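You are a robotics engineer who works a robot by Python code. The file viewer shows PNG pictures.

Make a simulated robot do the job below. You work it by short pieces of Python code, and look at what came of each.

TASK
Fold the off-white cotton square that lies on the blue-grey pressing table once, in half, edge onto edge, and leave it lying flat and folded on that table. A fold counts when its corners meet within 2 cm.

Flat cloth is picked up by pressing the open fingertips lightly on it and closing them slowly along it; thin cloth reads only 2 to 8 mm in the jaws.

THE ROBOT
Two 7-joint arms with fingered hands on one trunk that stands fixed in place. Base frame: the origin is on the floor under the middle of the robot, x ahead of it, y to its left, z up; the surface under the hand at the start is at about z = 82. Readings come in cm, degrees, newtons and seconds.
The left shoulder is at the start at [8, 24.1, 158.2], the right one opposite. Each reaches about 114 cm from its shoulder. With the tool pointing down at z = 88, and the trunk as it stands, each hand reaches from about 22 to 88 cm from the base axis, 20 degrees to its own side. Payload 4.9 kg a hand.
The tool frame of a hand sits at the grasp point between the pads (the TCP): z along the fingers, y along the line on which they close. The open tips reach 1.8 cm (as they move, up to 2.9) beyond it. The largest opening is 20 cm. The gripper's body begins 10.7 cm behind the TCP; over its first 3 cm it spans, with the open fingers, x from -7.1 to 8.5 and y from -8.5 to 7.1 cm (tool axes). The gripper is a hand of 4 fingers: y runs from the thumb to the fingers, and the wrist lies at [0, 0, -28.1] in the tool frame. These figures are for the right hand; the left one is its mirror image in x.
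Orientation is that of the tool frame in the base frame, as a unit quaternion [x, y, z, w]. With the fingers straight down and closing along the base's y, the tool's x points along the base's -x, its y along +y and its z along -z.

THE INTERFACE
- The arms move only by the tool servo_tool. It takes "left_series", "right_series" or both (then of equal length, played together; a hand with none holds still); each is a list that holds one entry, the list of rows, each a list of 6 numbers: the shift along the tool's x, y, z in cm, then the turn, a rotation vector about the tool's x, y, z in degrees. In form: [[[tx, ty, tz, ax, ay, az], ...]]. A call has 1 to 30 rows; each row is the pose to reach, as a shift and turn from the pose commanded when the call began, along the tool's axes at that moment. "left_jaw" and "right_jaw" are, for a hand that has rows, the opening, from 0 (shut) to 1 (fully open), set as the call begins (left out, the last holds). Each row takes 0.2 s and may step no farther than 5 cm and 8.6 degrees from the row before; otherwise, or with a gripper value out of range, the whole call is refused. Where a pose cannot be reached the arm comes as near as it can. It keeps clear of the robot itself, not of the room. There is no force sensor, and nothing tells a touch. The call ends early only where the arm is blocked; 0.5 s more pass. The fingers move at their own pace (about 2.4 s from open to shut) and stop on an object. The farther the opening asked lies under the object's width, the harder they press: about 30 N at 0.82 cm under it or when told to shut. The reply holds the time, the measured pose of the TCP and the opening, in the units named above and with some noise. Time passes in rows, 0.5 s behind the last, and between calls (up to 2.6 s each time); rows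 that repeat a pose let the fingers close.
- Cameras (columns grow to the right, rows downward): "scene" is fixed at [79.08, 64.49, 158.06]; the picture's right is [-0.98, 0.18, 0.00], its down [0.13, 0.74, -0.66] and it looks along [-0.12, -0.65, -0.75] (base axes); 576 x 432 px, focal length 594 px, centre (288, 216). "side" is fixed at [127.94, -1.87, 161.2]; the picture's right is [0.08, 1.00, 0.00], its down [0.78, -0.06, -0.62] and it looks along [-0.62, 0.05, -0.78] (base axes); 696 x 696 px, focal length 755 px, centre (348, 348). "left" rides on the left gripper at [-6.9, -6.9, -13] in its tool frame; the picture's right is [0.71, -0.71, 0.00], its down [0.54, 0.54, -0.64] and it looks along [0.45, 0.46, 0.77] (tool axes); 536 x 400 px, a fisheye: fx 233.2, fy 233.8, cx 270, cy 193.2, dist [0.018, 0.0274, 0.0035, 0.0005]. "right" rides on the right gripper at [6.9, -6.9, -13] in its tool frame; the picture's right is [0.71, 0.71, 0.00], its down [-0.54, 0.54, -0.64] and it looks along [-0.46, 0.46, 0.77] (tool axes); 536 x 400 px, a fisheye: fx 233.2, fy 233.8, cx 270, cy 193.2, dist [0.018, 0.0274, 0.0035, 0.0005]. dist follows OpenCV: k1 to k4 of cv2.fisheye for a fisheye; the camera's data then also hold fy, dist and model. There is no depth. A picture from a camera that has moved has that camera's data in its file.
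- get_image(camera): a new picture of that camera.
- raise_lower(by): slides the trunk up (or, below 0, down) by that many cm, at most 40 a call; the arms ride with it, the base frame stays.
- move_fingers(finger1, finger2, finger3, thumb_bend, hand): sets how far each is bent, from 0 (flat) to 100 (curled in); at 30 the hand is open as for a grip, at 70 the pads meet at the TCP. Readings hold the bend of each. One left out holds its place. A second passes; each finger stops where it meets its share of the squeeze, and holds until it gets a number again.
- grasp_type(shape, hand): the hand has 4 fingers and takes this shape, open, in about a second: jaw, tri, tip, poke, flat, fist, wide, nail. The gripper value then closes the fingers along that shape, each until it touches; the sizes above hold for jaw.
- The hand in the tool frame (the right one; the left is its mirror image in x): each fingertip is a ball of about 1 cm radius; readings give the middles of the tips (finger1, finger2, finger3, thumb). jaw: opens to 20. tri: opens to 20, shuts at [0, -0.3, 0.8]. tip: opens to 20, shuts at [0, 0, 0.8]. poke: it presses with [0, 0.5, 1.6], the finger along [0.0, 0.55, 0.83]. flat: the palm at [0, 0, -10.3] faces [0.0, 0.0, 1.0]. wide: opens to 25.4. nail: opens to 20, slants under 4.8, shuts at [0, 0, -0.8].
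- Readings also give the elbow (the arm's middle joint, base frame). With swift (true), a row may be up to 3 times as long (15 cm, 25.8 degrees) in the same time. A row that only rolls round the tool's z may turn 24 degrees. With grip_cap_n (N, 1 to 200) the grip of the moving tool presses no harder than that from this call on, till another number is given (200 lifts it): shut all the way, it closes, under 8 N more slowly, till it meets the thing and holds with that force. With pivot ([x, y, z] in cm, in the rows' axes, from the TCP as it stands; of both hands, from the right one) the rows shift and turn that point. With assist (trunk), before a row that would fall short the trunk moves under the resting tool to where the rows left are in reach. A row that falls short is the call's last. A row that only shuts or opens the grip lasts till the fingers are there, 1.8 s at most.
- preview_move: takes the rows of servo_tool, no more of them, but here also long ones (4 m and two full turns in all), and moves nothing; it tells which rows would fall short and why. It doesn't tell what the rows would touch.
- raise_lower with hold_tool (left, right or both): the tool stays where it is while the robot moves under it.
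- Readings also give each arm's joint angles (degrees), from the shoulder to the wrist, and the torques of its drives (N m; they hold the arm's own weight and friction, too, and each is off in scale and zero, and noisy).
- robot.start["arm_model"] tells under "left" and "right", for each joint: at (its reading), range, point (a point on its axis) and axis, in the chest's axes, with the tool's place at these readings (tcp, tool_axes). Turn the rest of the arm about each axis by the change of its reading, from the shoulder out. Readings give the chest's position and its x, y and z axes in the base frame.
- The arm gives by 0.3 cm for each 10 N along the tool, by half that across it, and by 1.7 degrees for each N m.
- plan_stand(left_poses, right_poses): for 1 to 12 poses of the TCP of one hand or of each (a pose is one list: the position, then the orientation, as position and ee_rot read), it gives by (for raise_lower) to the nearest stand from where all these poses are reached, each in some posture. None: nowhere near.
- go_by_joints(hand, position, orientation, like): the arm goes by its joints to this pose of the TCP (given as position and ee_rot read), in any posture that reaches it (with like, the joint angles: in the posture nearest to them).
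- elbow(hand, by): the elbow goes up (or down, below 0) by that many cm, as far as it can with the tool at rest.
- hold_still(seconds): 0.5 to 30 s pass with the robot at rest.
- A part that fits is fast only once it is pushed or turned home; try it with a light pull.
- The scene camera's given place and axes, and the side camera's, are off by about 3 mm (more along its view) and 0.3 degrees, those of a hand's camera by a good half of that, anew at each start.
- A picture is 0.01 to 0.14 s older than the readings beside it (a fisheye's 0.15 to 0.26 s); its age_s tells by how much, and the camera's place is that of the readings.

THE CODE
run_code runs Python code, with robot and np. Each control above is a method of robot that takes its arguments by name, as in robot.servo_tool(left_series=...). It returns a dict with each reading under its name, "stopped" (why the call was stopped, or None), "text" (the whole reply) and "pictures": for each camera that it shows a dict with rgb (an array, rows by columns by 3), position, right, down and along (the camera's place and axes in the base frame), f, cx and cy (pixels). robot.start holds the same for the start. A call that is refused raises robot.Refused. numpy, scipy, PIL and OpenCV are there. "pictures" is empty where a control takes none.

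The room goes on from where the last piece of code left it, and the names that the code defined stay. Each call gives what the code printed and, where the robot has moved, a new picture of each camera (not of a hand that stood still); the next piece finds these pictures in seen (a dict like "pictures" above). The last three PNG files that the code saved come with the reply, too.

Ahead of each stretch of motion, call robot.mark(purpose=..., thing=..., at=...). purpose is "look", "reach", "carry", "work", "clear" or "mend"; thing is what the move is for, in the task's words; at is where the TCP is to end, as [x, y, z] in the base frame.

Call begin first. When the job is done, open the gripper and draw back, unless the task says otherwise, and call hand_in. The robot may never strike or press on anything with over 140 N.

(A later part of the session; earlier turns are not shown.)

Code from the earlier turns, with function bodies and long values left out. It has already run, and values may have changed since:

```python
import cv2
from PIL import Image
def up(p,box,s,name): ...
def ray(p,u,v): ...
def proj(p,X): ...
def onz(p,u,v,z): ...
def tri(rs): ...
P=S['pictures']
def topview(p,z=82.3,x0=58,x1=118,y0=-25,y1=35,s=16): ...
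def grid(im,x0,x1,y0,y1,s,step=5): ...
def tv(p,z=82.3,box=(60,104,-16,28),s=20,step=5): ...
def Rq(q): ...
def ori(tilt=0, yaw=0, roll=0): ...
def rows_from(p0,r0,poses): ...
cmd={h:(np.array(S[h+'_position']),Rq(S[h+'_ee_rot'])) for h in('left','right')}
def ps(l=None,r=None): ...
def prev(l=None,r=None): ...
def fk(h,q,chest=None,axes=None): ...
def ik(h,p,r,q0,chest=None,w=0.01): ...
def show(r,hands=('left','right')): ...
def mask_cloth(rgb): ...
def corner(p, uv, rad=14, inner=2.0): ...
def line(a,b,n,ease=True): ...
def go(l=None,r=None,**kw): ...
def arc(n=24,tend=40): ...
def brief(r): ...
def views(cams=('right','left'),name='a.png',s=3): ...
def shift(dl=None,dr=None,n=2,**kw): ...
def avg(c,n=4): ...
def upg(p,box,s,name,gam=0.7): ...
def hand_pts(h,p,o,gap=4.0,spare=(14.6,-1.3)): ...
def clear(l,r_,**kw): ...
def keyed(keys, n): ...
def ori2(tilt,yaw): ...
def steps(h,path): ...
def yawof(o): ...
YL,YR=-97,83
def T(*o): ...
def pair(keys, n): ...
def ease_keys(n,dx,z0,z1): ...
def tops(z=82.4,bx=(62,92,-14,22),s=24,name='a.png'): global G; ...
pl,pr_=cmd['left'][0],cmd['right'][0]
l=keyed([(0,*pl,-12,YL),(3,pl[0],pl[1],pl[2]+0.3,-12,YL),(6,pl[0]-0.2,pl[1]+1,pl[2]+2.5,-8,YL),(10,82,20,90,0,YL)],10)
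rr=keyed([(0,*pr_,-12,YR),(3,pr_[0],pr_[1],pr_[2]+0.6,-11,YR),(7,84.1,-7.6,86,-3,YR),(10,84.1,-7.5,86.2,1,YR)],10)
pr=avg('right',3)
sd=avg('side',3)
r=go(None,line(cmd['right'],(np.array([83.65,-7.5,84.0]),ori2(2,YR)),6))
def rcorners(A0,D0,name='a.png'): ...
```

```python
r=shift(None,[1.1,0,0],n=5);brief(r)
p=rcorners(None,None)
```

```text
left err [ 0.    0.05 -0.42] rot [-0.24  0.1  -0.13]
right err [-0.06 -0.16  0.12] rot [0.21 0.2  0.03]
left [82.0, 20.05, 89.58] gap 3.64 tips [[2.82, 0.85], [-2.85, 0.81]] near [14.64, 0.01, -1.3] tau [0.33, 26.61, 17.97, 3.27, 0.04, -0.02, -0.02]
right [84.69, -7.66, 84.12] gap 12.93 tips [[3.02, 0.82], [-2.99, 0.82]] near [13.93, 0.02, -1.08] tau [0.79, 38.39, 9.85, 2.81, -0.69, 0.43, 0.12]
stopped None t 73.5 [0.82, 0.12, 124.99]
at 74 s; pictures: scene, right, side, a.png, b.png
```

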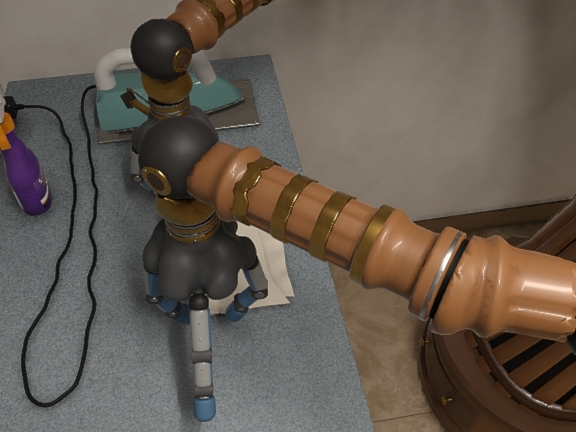

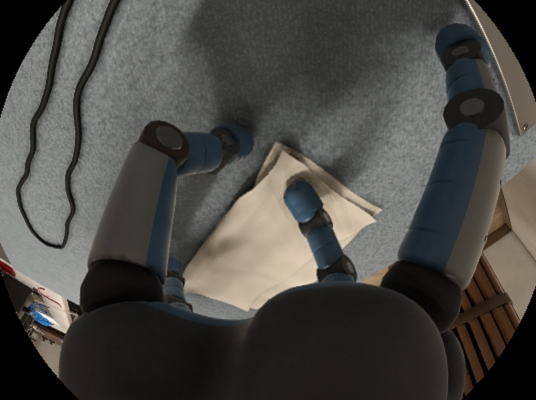

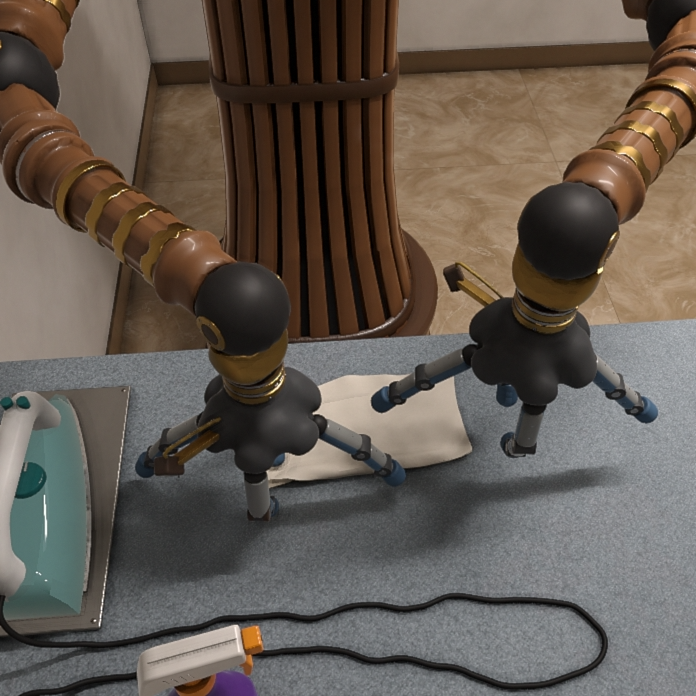

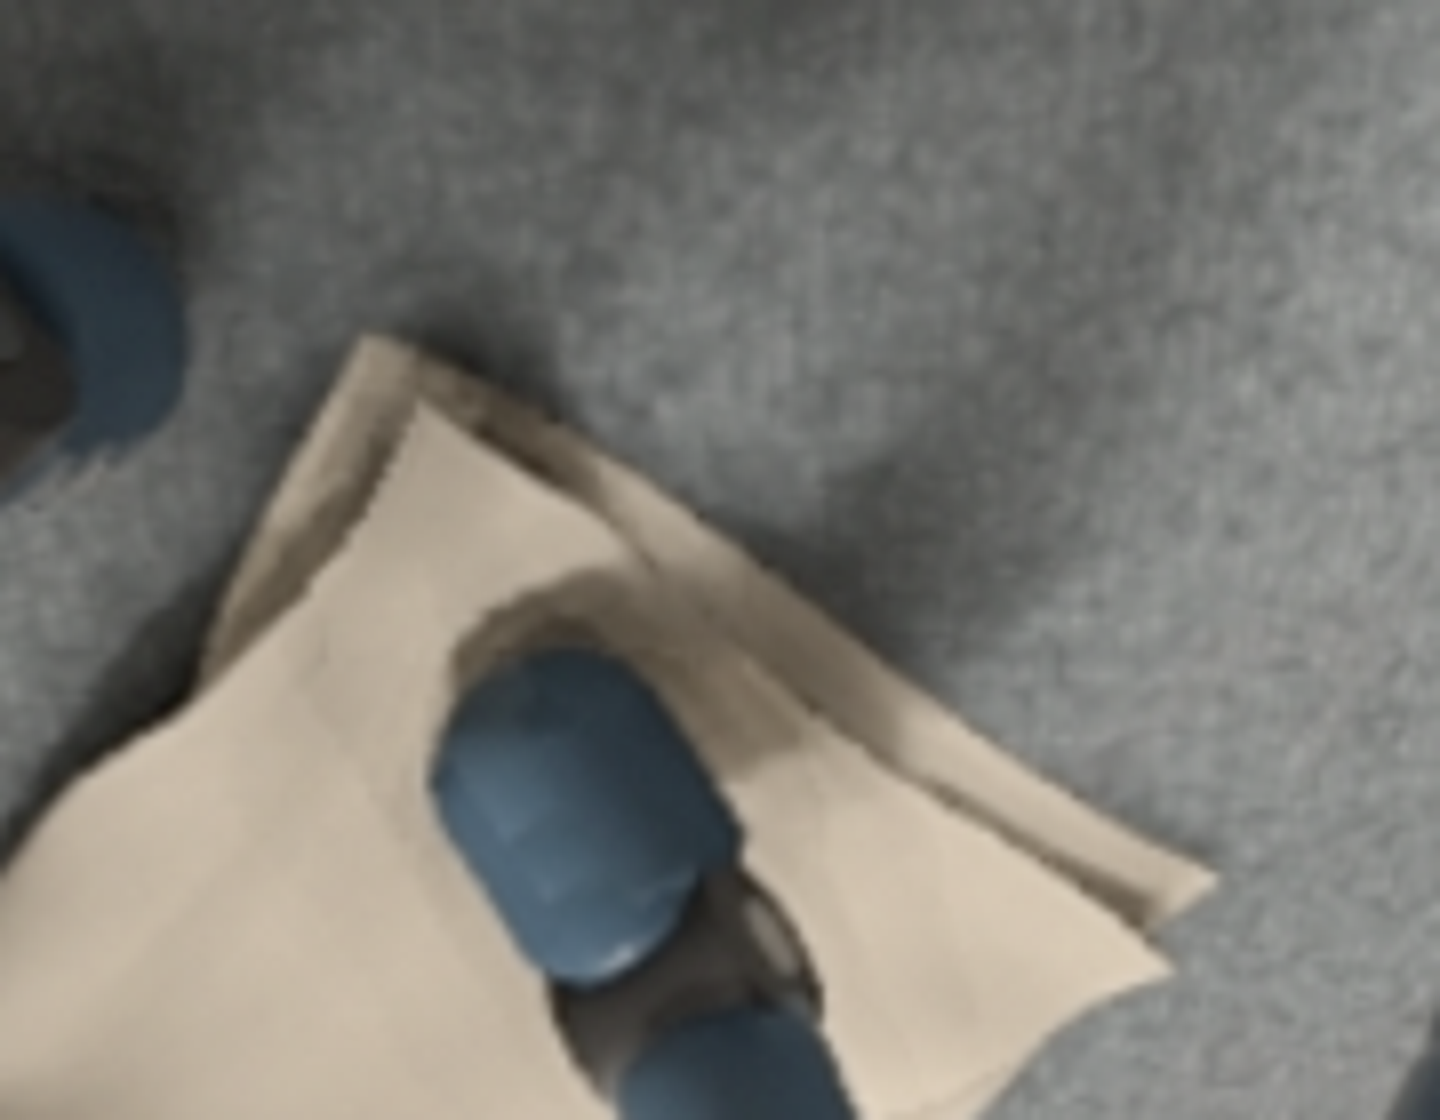

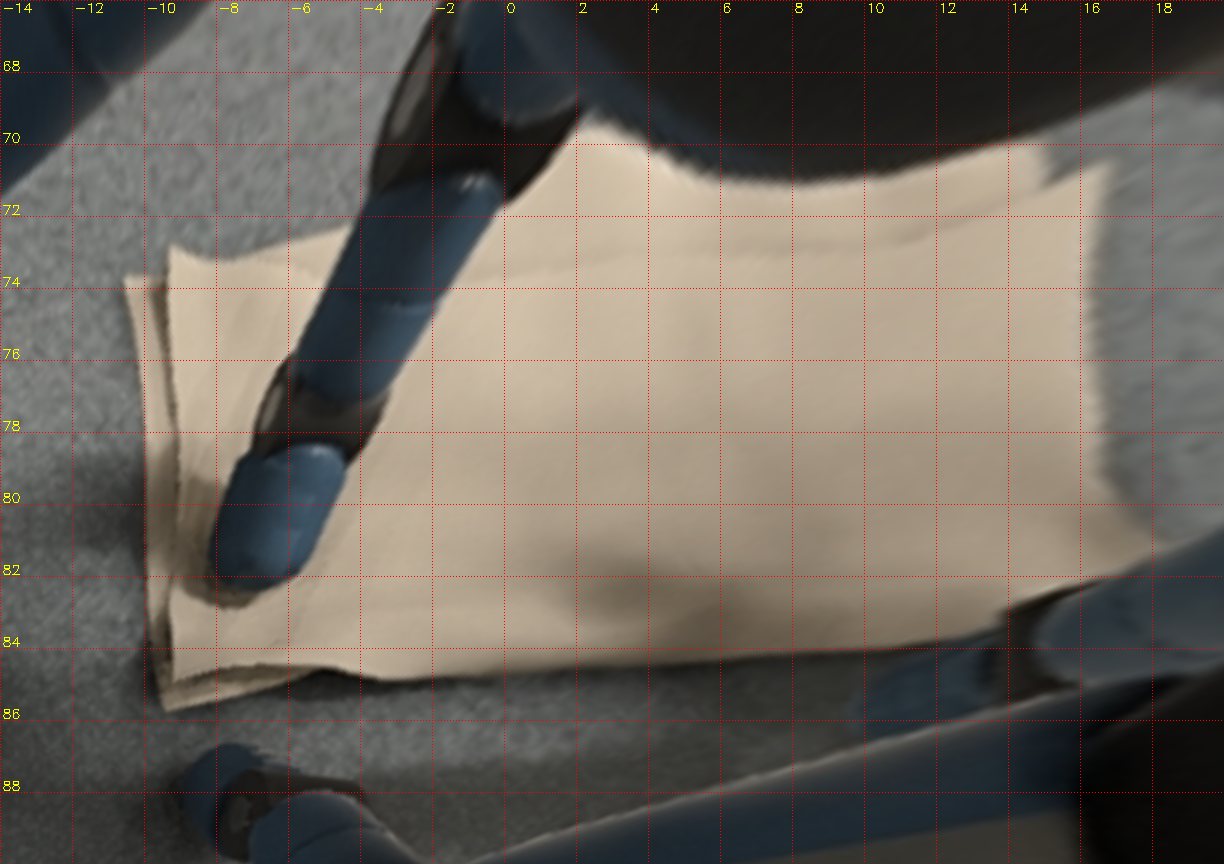

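```python
r=shift(None,[1.2,-0.35,0],n=5);brief(r)
p=rcorners(None,None)
tops(82.3,name='c.png')
```

```text
left err [ 0.01  0.05 -0.41] rot [-0.24  0.1  -0.13]
right err [ 0.13 -0.12  0.29] rot [ 0.13  0.12 -0.05]
left [82.01, 20.05, 89.59] gap 3.64 tips [[2.82, 0.85], [-2.85, 0.81]] near [14.64, 0.01, -1.3] tau [0.31, 26.37, 18.12, 3.34, 0.01, -0.04, 0.01]
right [86.08, -7.97, 84.29] gap 12.93 tips [[3.02, 0.82], [-2.99, 0.82]] near [13.93, 0.02, -1.08] tau [1.04, 40.51, 10.77, 3.66, -0.49, 0.24, 0.26]
stopped None t 74.8 [0.85, 0.12, 124.99]
at 75 s; pictures: scene, right, side, a.png, b.png, c.png
```

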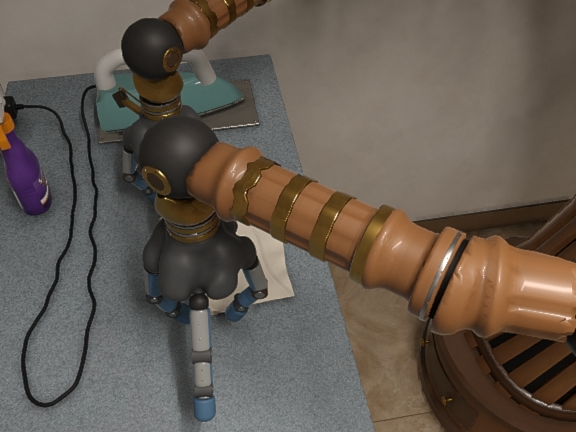

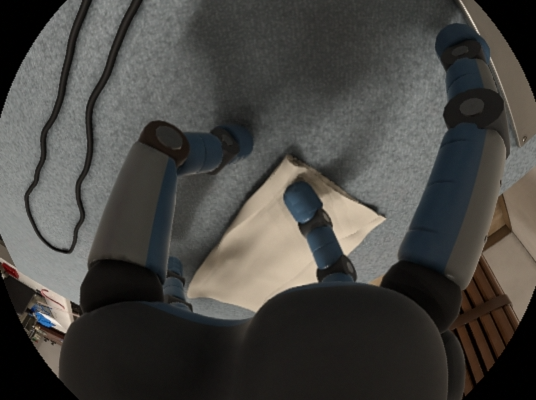

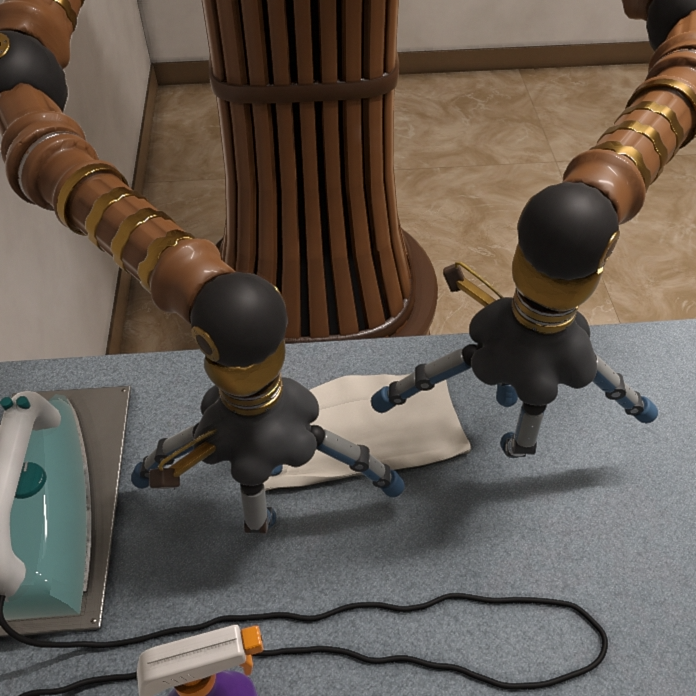

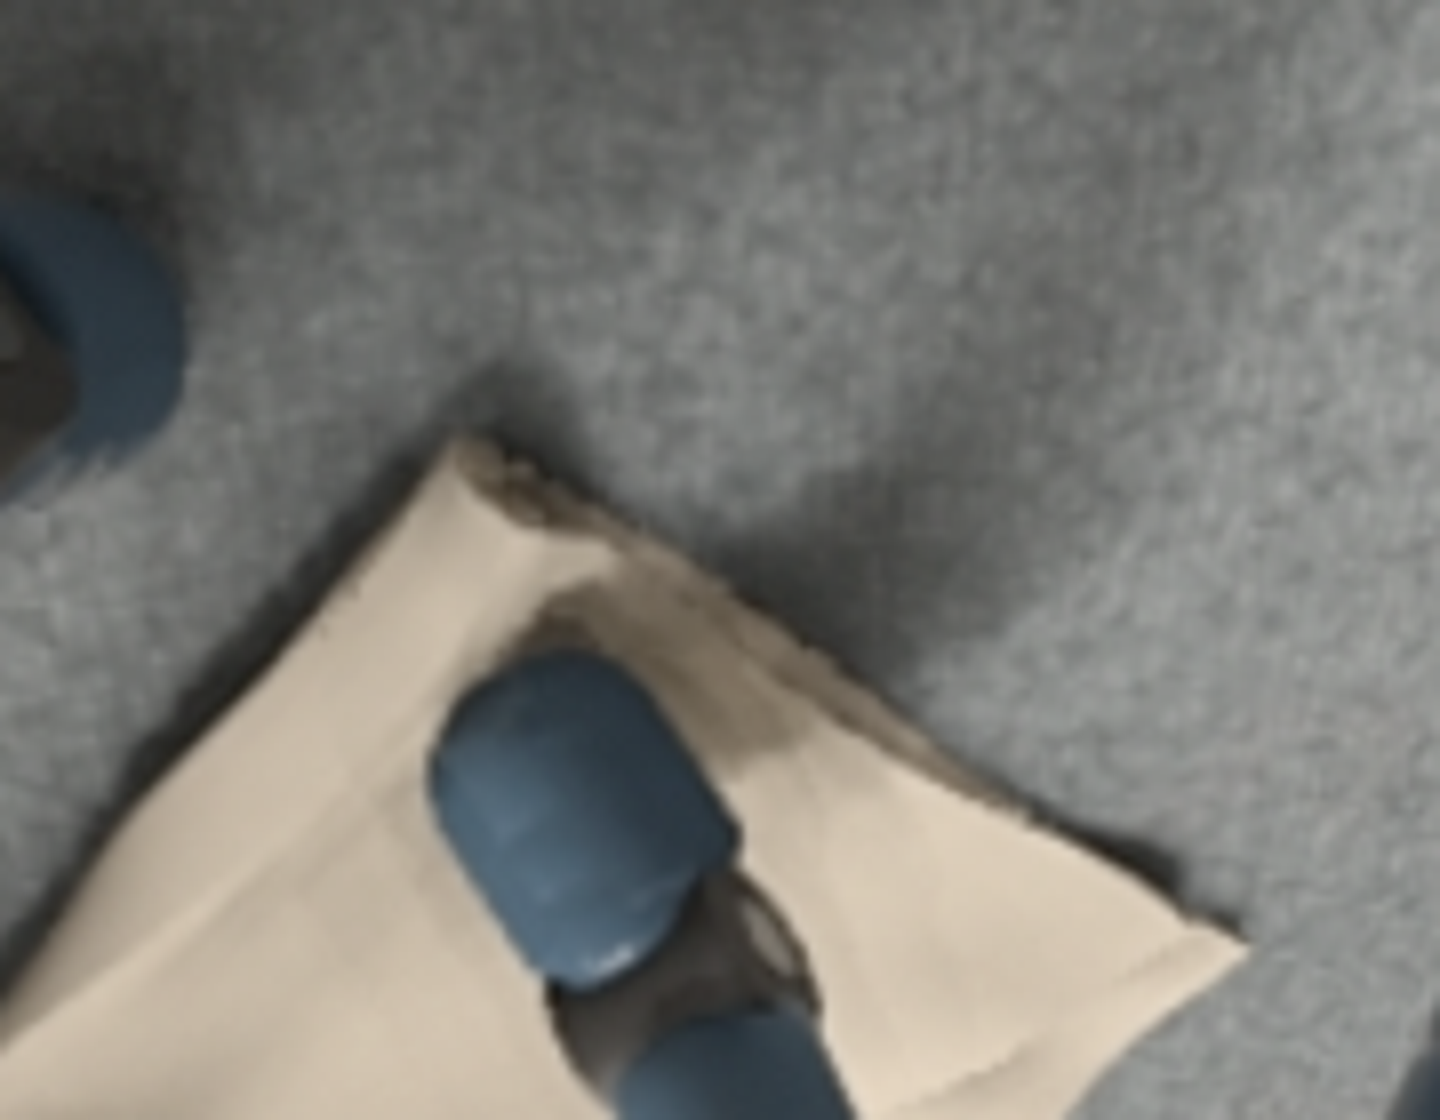

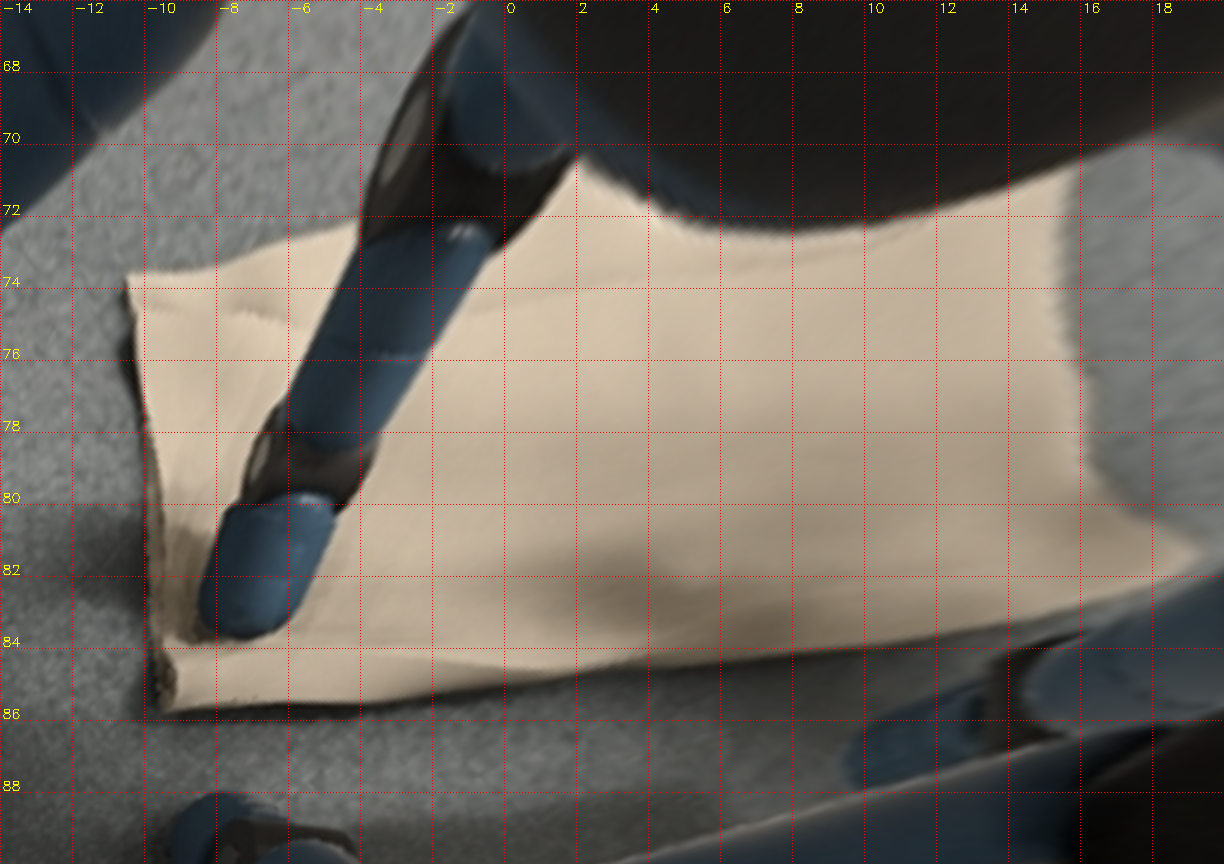

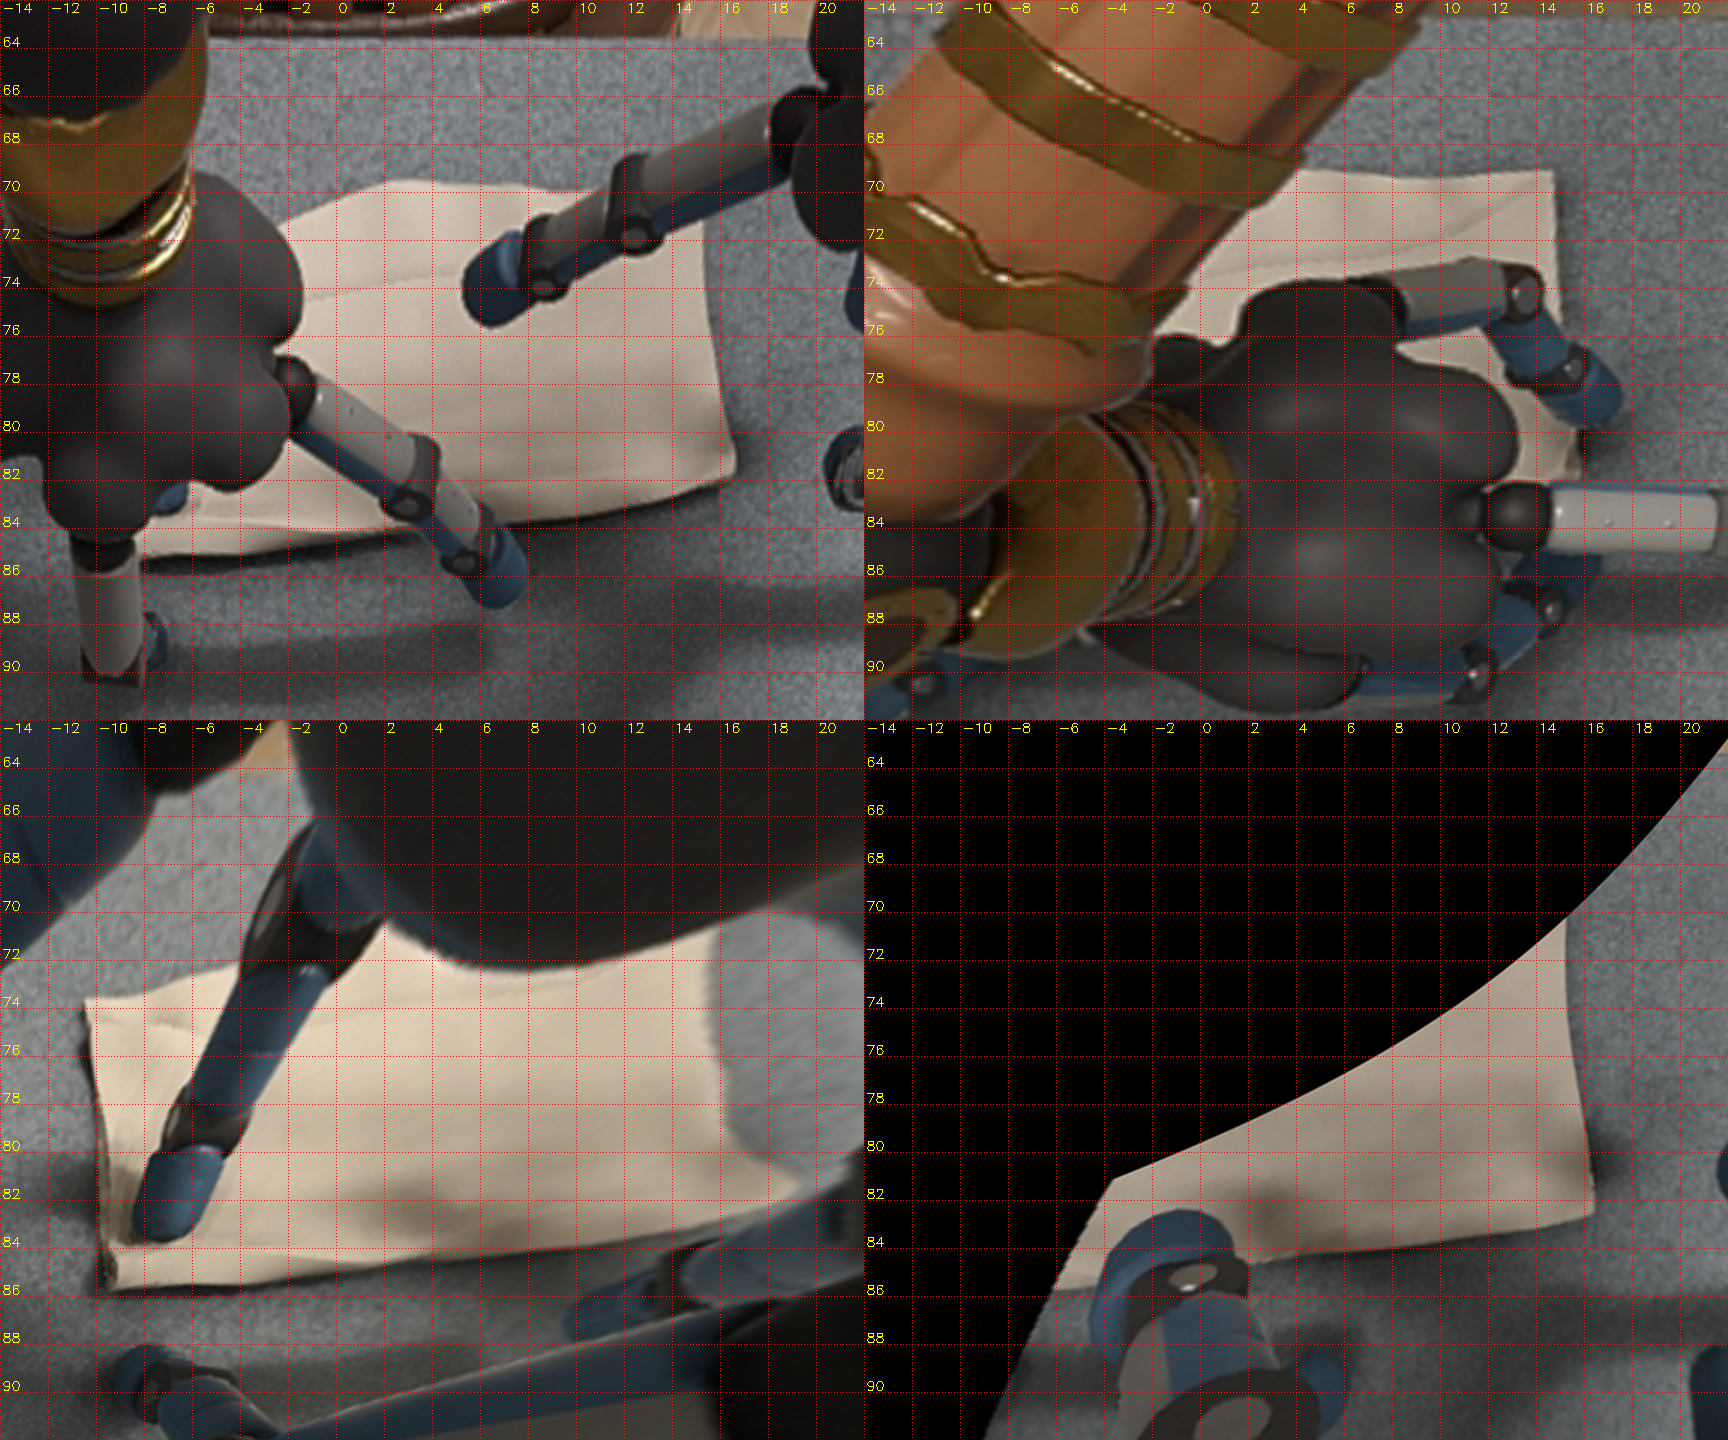

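```python
robot.mark(purpose='clear',thing='off-white cotton square (folded; hands away)',at=[69,-10,101])
pr_=cmd['right'][0];pl=cmd['left'][0]
rr=keyed([(0,*pr_,2,YR),(2,pr_[0],pr_[1],pr_[2]+1.2,2,YR),(4,pr_[0]-0.6,pr_[1],pr_[2]+4,2,YR),(9,76,-9,97,2,YR),(13,69,-10,101,2,YR)],13)
l=keyed([(0,*pl,0,YL),(4,79.5,23,92.5,0,YL),(9,72.5,28,98.5,0,YL),(13,69,30,101,0,YL)],13)
print(clear(l,rr).min(0),steps('left',l),steps('right',rr));txt=prev(l,rr);print(txt)
assert txt.startswith('every') and clear(l,rr)[:,0].min()>1
r=go(l[:4],rr[:4],left_jaw=1.0)
r=go(l[4:],rr[4:],right_jaw=1.0);brief(r);print(r['left_elbow'],r['right_elbow'])
F={c:avg(c,3) for c in('side','scene','right','left')}
bx=(64,92,-15,21)
Image.fromarray(np.vstack([np.hstack([tv(F['side'],82.3,bx,24,2),tv(F['scene'],82.3,bx,24,2)]),np.hstack([tv(F['right'],82.3,bx,24,2),tv(F['left'],82.3,bx,24,2)])])).save('a.png')
upg(F['side'],(230,350,500,510),6,'b.png',1.2)
upg(F['scene'],(160,160,330,330),7,'c.png',1.1)
```

```text
[ 5.77 88.5  82.39] (np.float64(2.401148324361498), np.float64(0.0)) (np.float64(2.994235247354668), np.float64(0.0))
every row is in reach
left fingertips at the last pose, as now bent (base frame): [[67.4, 15.4, 102.1], [71.9, 29.6, 100.0], [70.9, 44.4, 102.1], [66.4, 30.3, 100.0]]
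right fingertips at the last pose, as now bent (base frame): [[67.3, -24.0, 102.1], [66.1, -9.7, 100.3], [70.7, 3.8, 102.2], [72.0, -10.5, 100.5]]
left err [ 0.09 -0.11 -0.29] rot [-0.24  0.1  -0.13]
right err [ 0.18 -0.1   0.22] rot [ 0.03 -0.11  0.03]
left err [-0.13 -0.12 -0.39] rot [-0.24  0.1  -0.13]
right err [-0.03  0.08  0.09] rot [ 0.03 -0.11 -0.06]
left [68.87, 29.88, 100.61] gap 19.89 tips [[11.04, 0.9], [-10.97, 0.77]] near [14.64, 0.01, -1.3] tau [0.1, 22.15, 19.15, 1.45, 0.15, -0.1, 0.03]
right [68.97, -9.92, 101.09] gap 19.93 tips [[11.0, 0.74], [-10.98, 0.81]] near [14.56, 0.03, -1.26] tau [0.66, 33.03, 13.04, 1.72, -0.36, -0.1, 0.05]
stopped None t 79.2 [0.68, 0.03, 125.63]
[38.09, 57.18, 121.85] [47.16, -45.69, 122.79]
at 79 s; pictures: scene, right, left, side, a.png, b.png, c.png
```

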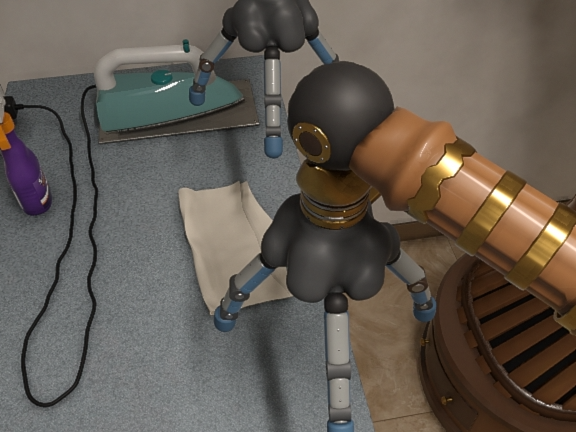

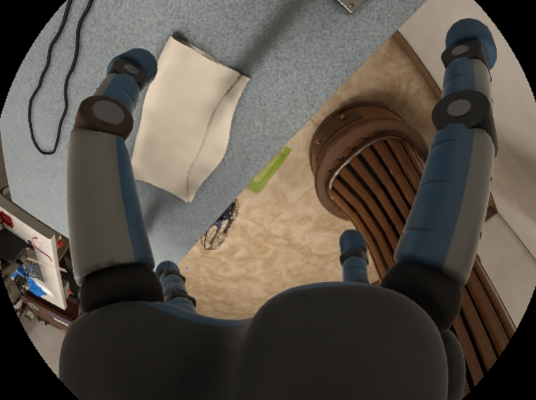

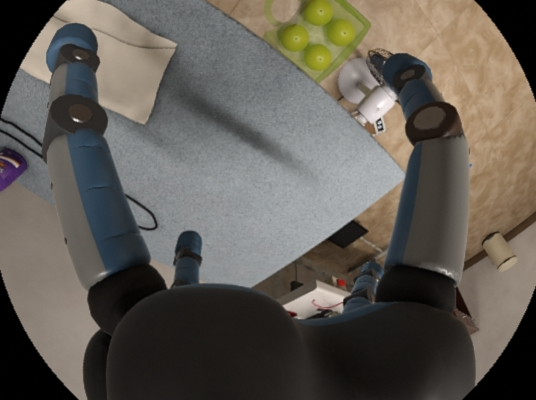

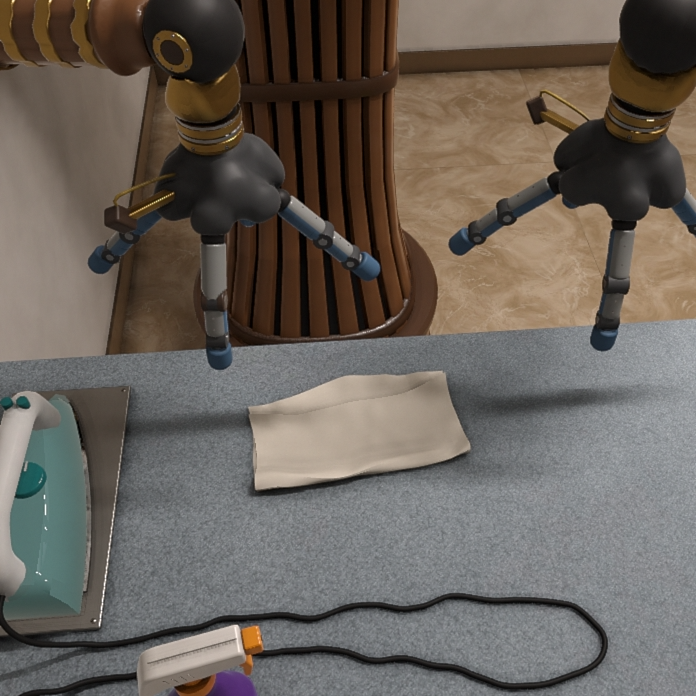

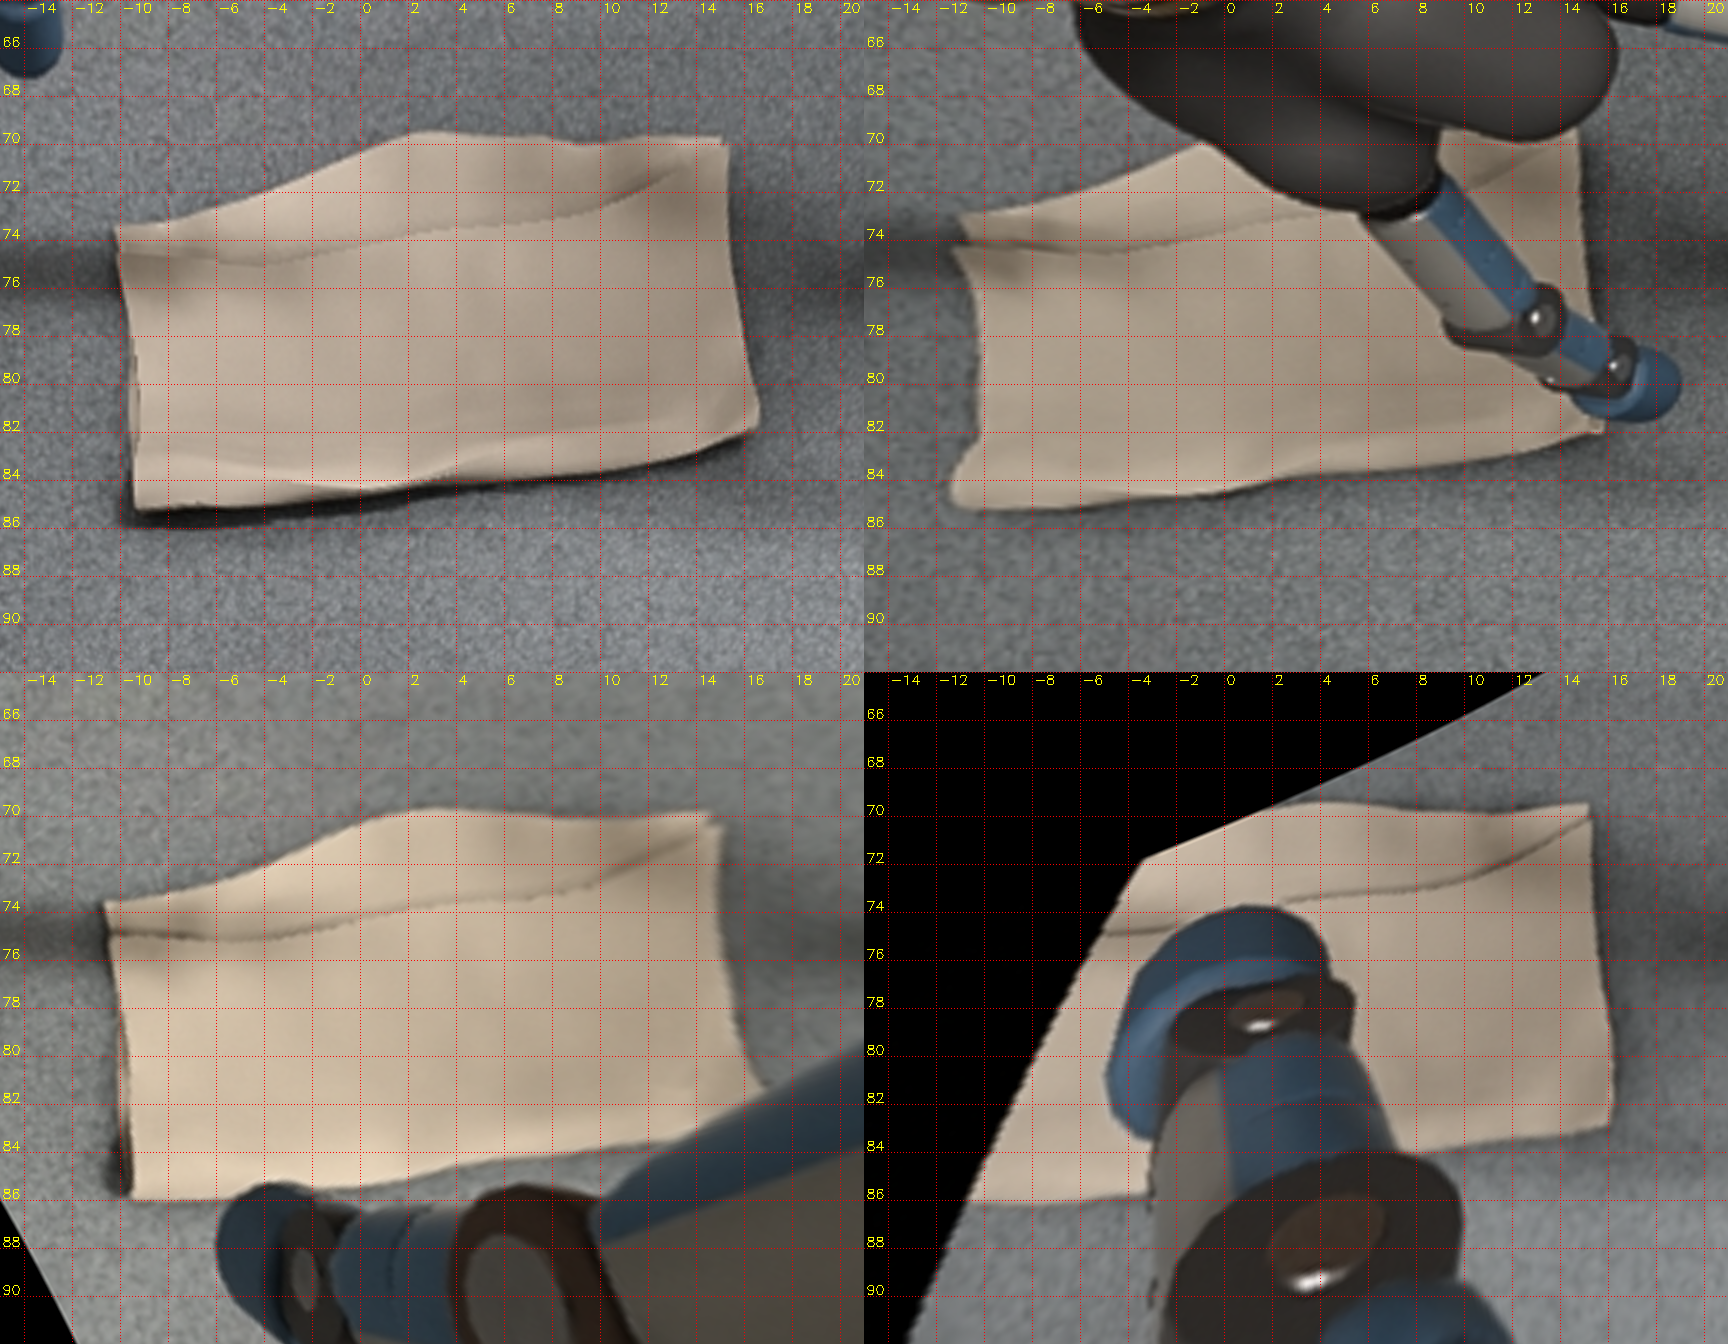

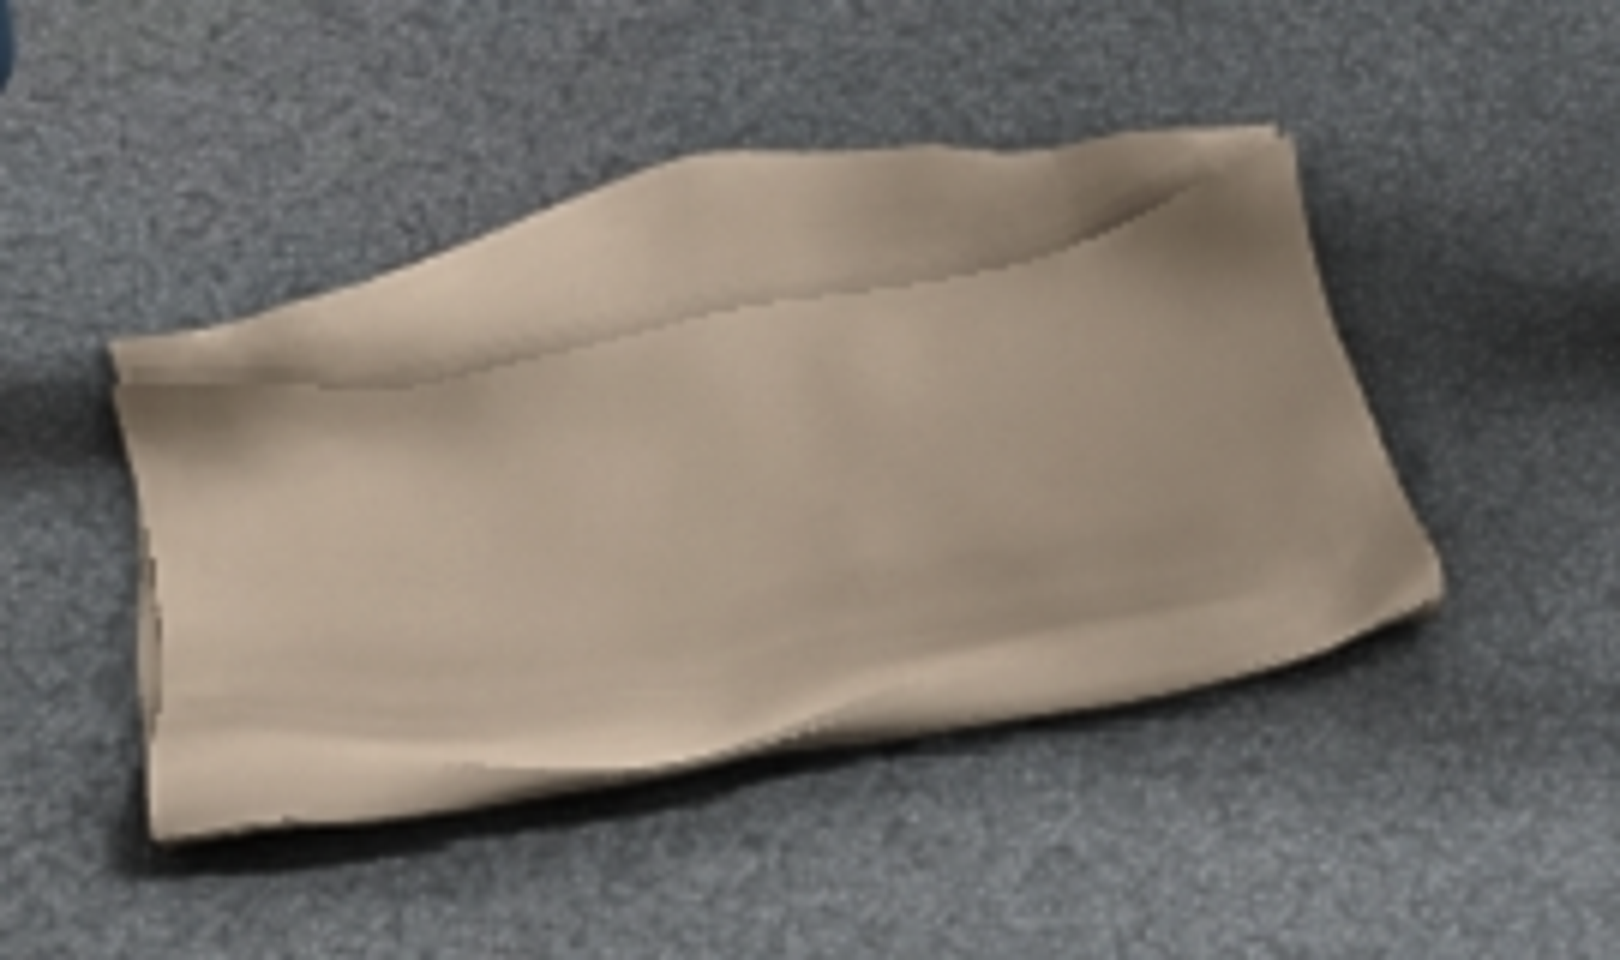

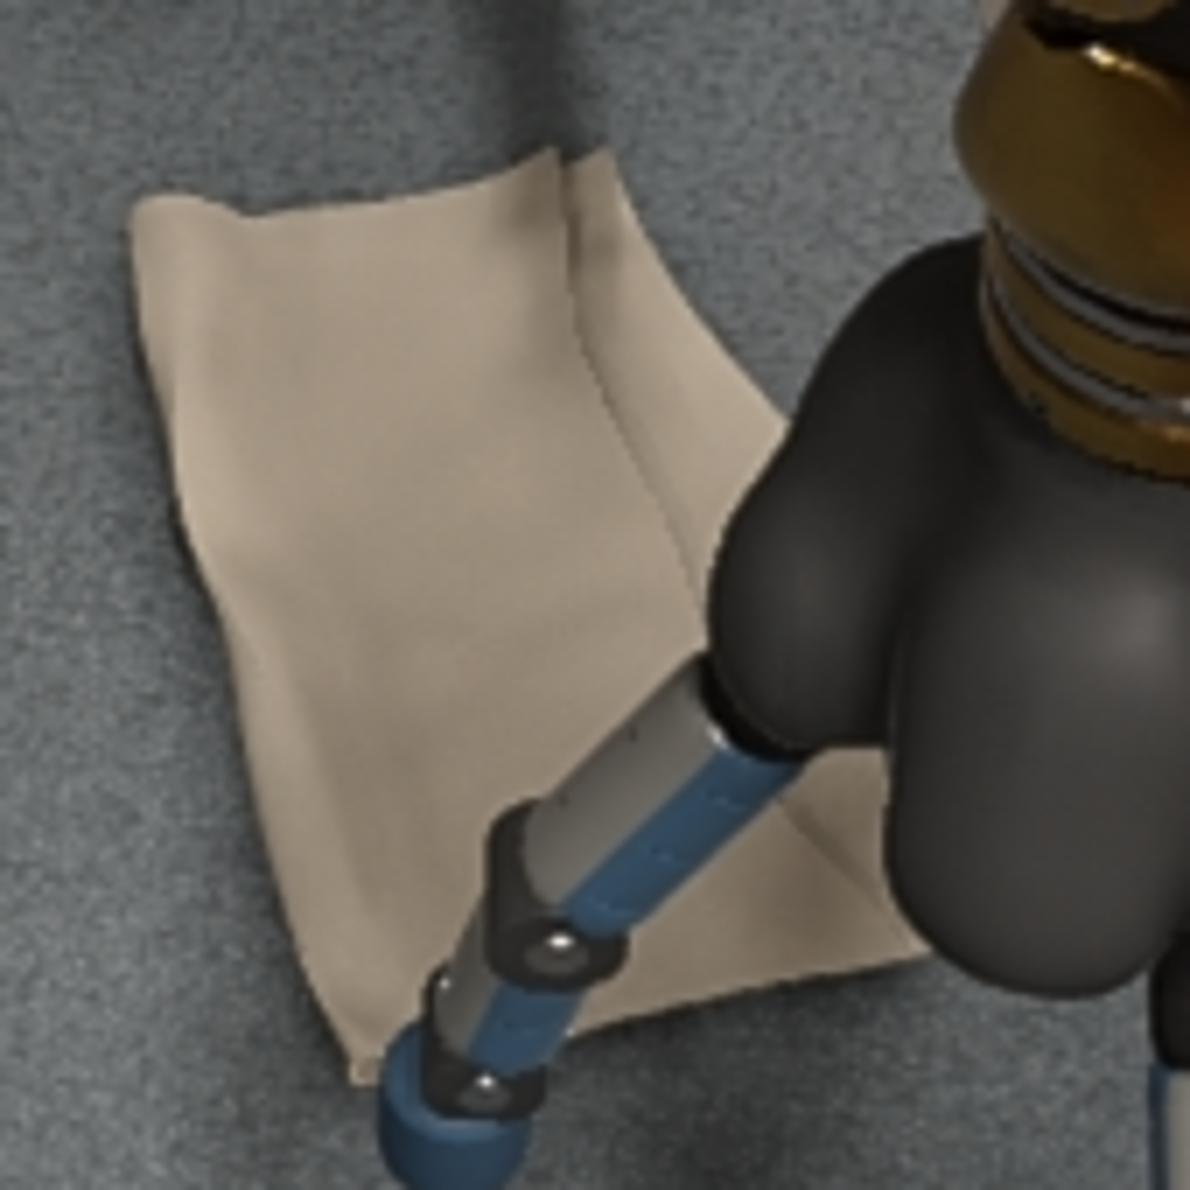

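```python
sdp=lambda x,y:(230+x/6-.5,350+y/6-.5)
scp=lambda x,y:(160+x/7-.5,160+y/7-.5)
Dd=tri([ray(F['side'],*sdp(110,344)),ray(F['scene'],*scp(611,147))])[0]
Aa=tri([ray(F['side'],*sdp(114,383)),ray(F['scene'],*scp(555,146))])[0]
print('right pair',Aa,Dd,np.linalg.norm(Aa-Dd))
Cc=onz(F['side'],*sdp(1278,125),82.3);Bb=onz(F['side'],*sdp(1294,138),82.5)
print('left pair',Bb,Cc,np.linalg.norm(Bb-Cc))
print('fold top, right end',tri([ray(F['side'],*sdp(150,790)),ray(F['scene'],*scp(165,195))])[0])
now={c:robot.get_image(camera=c)['pictures'][c]['rgb'] for c in('side','scene')}
def ov(a,b):
    g=lambda x:cv2.cvtColor(x,cv2.COLOR_RGB2GRAY)
    return np.dstack([g(a),g(b),g(b)])
Image.fromarray(np.hstack([ov(P['side']['rgb'],now['side'])[264:696],ov(P['scene']['rgb'],now['scene'])])).save('a.png')
print('cloth change since release',np.abs(cv2.GaussianBlur(now['side'].astype('f4')-F['side']['rgb'],(0,0),1.5)[360:500,240:480]).max())
```

```text
right pair [ 74.62 -10.24  83.03] [ 73.22 -10.41  82.52] 1.4976081882540404
left pair [70.26 15.36 82.5 ] [69.74 15.12 82.3 ] 0.6130374437064918
fold top, right end [84.48 -9.5  83.74]
cloth change since release 1.5115991
at 79 s; pictures: a.png
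```

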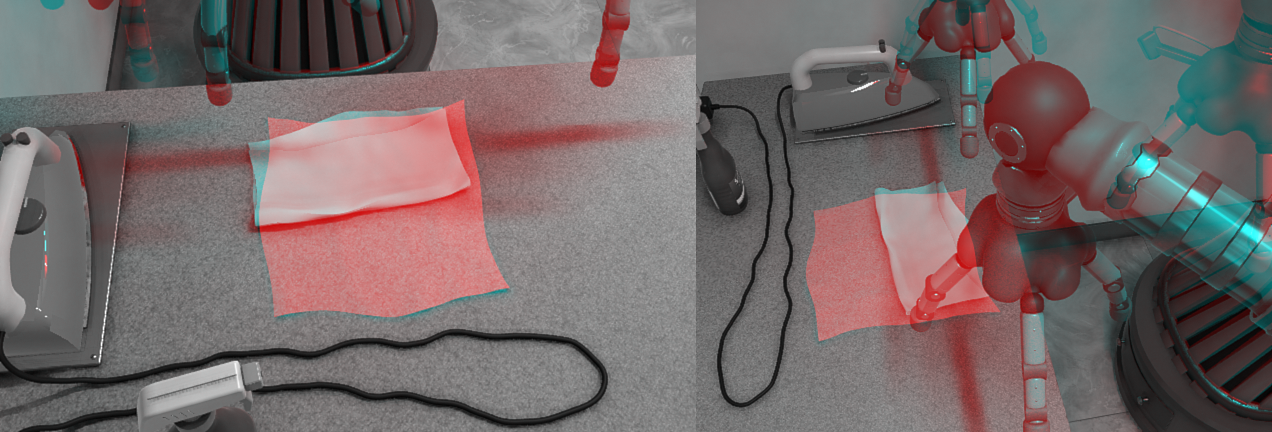

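```python
r=robot.hold_still(seconds=6)
F2={c:avg(c,3) for c in('side','scene','right')}
def crop(p,box,s): return np.array(Image.fromarray(p['rgb']).crop(box).resize(((box[2]-box[0])*s,(box[3]-box[1])*s),Image.BICUBIC))
rows_=[np.hstack([crop(X['side'],(235,395,275,435),14),crop(X['scene'],(220,168,260,208),14),crop(X['right'],(222,55,262,95),14)]) for X in(F,F2)]
Image.fromarray(np.vstack(rows_)).save('a.png')
print(np.abs(cv2.GaussianBlur(F2['side']['rgb'].astype('f4')-F['side']['rgb'],(0,0),1.5)[360:500,240:480]).max())
```

```text
2.598461
at 85 s; pictures: scene, side, a.png
```

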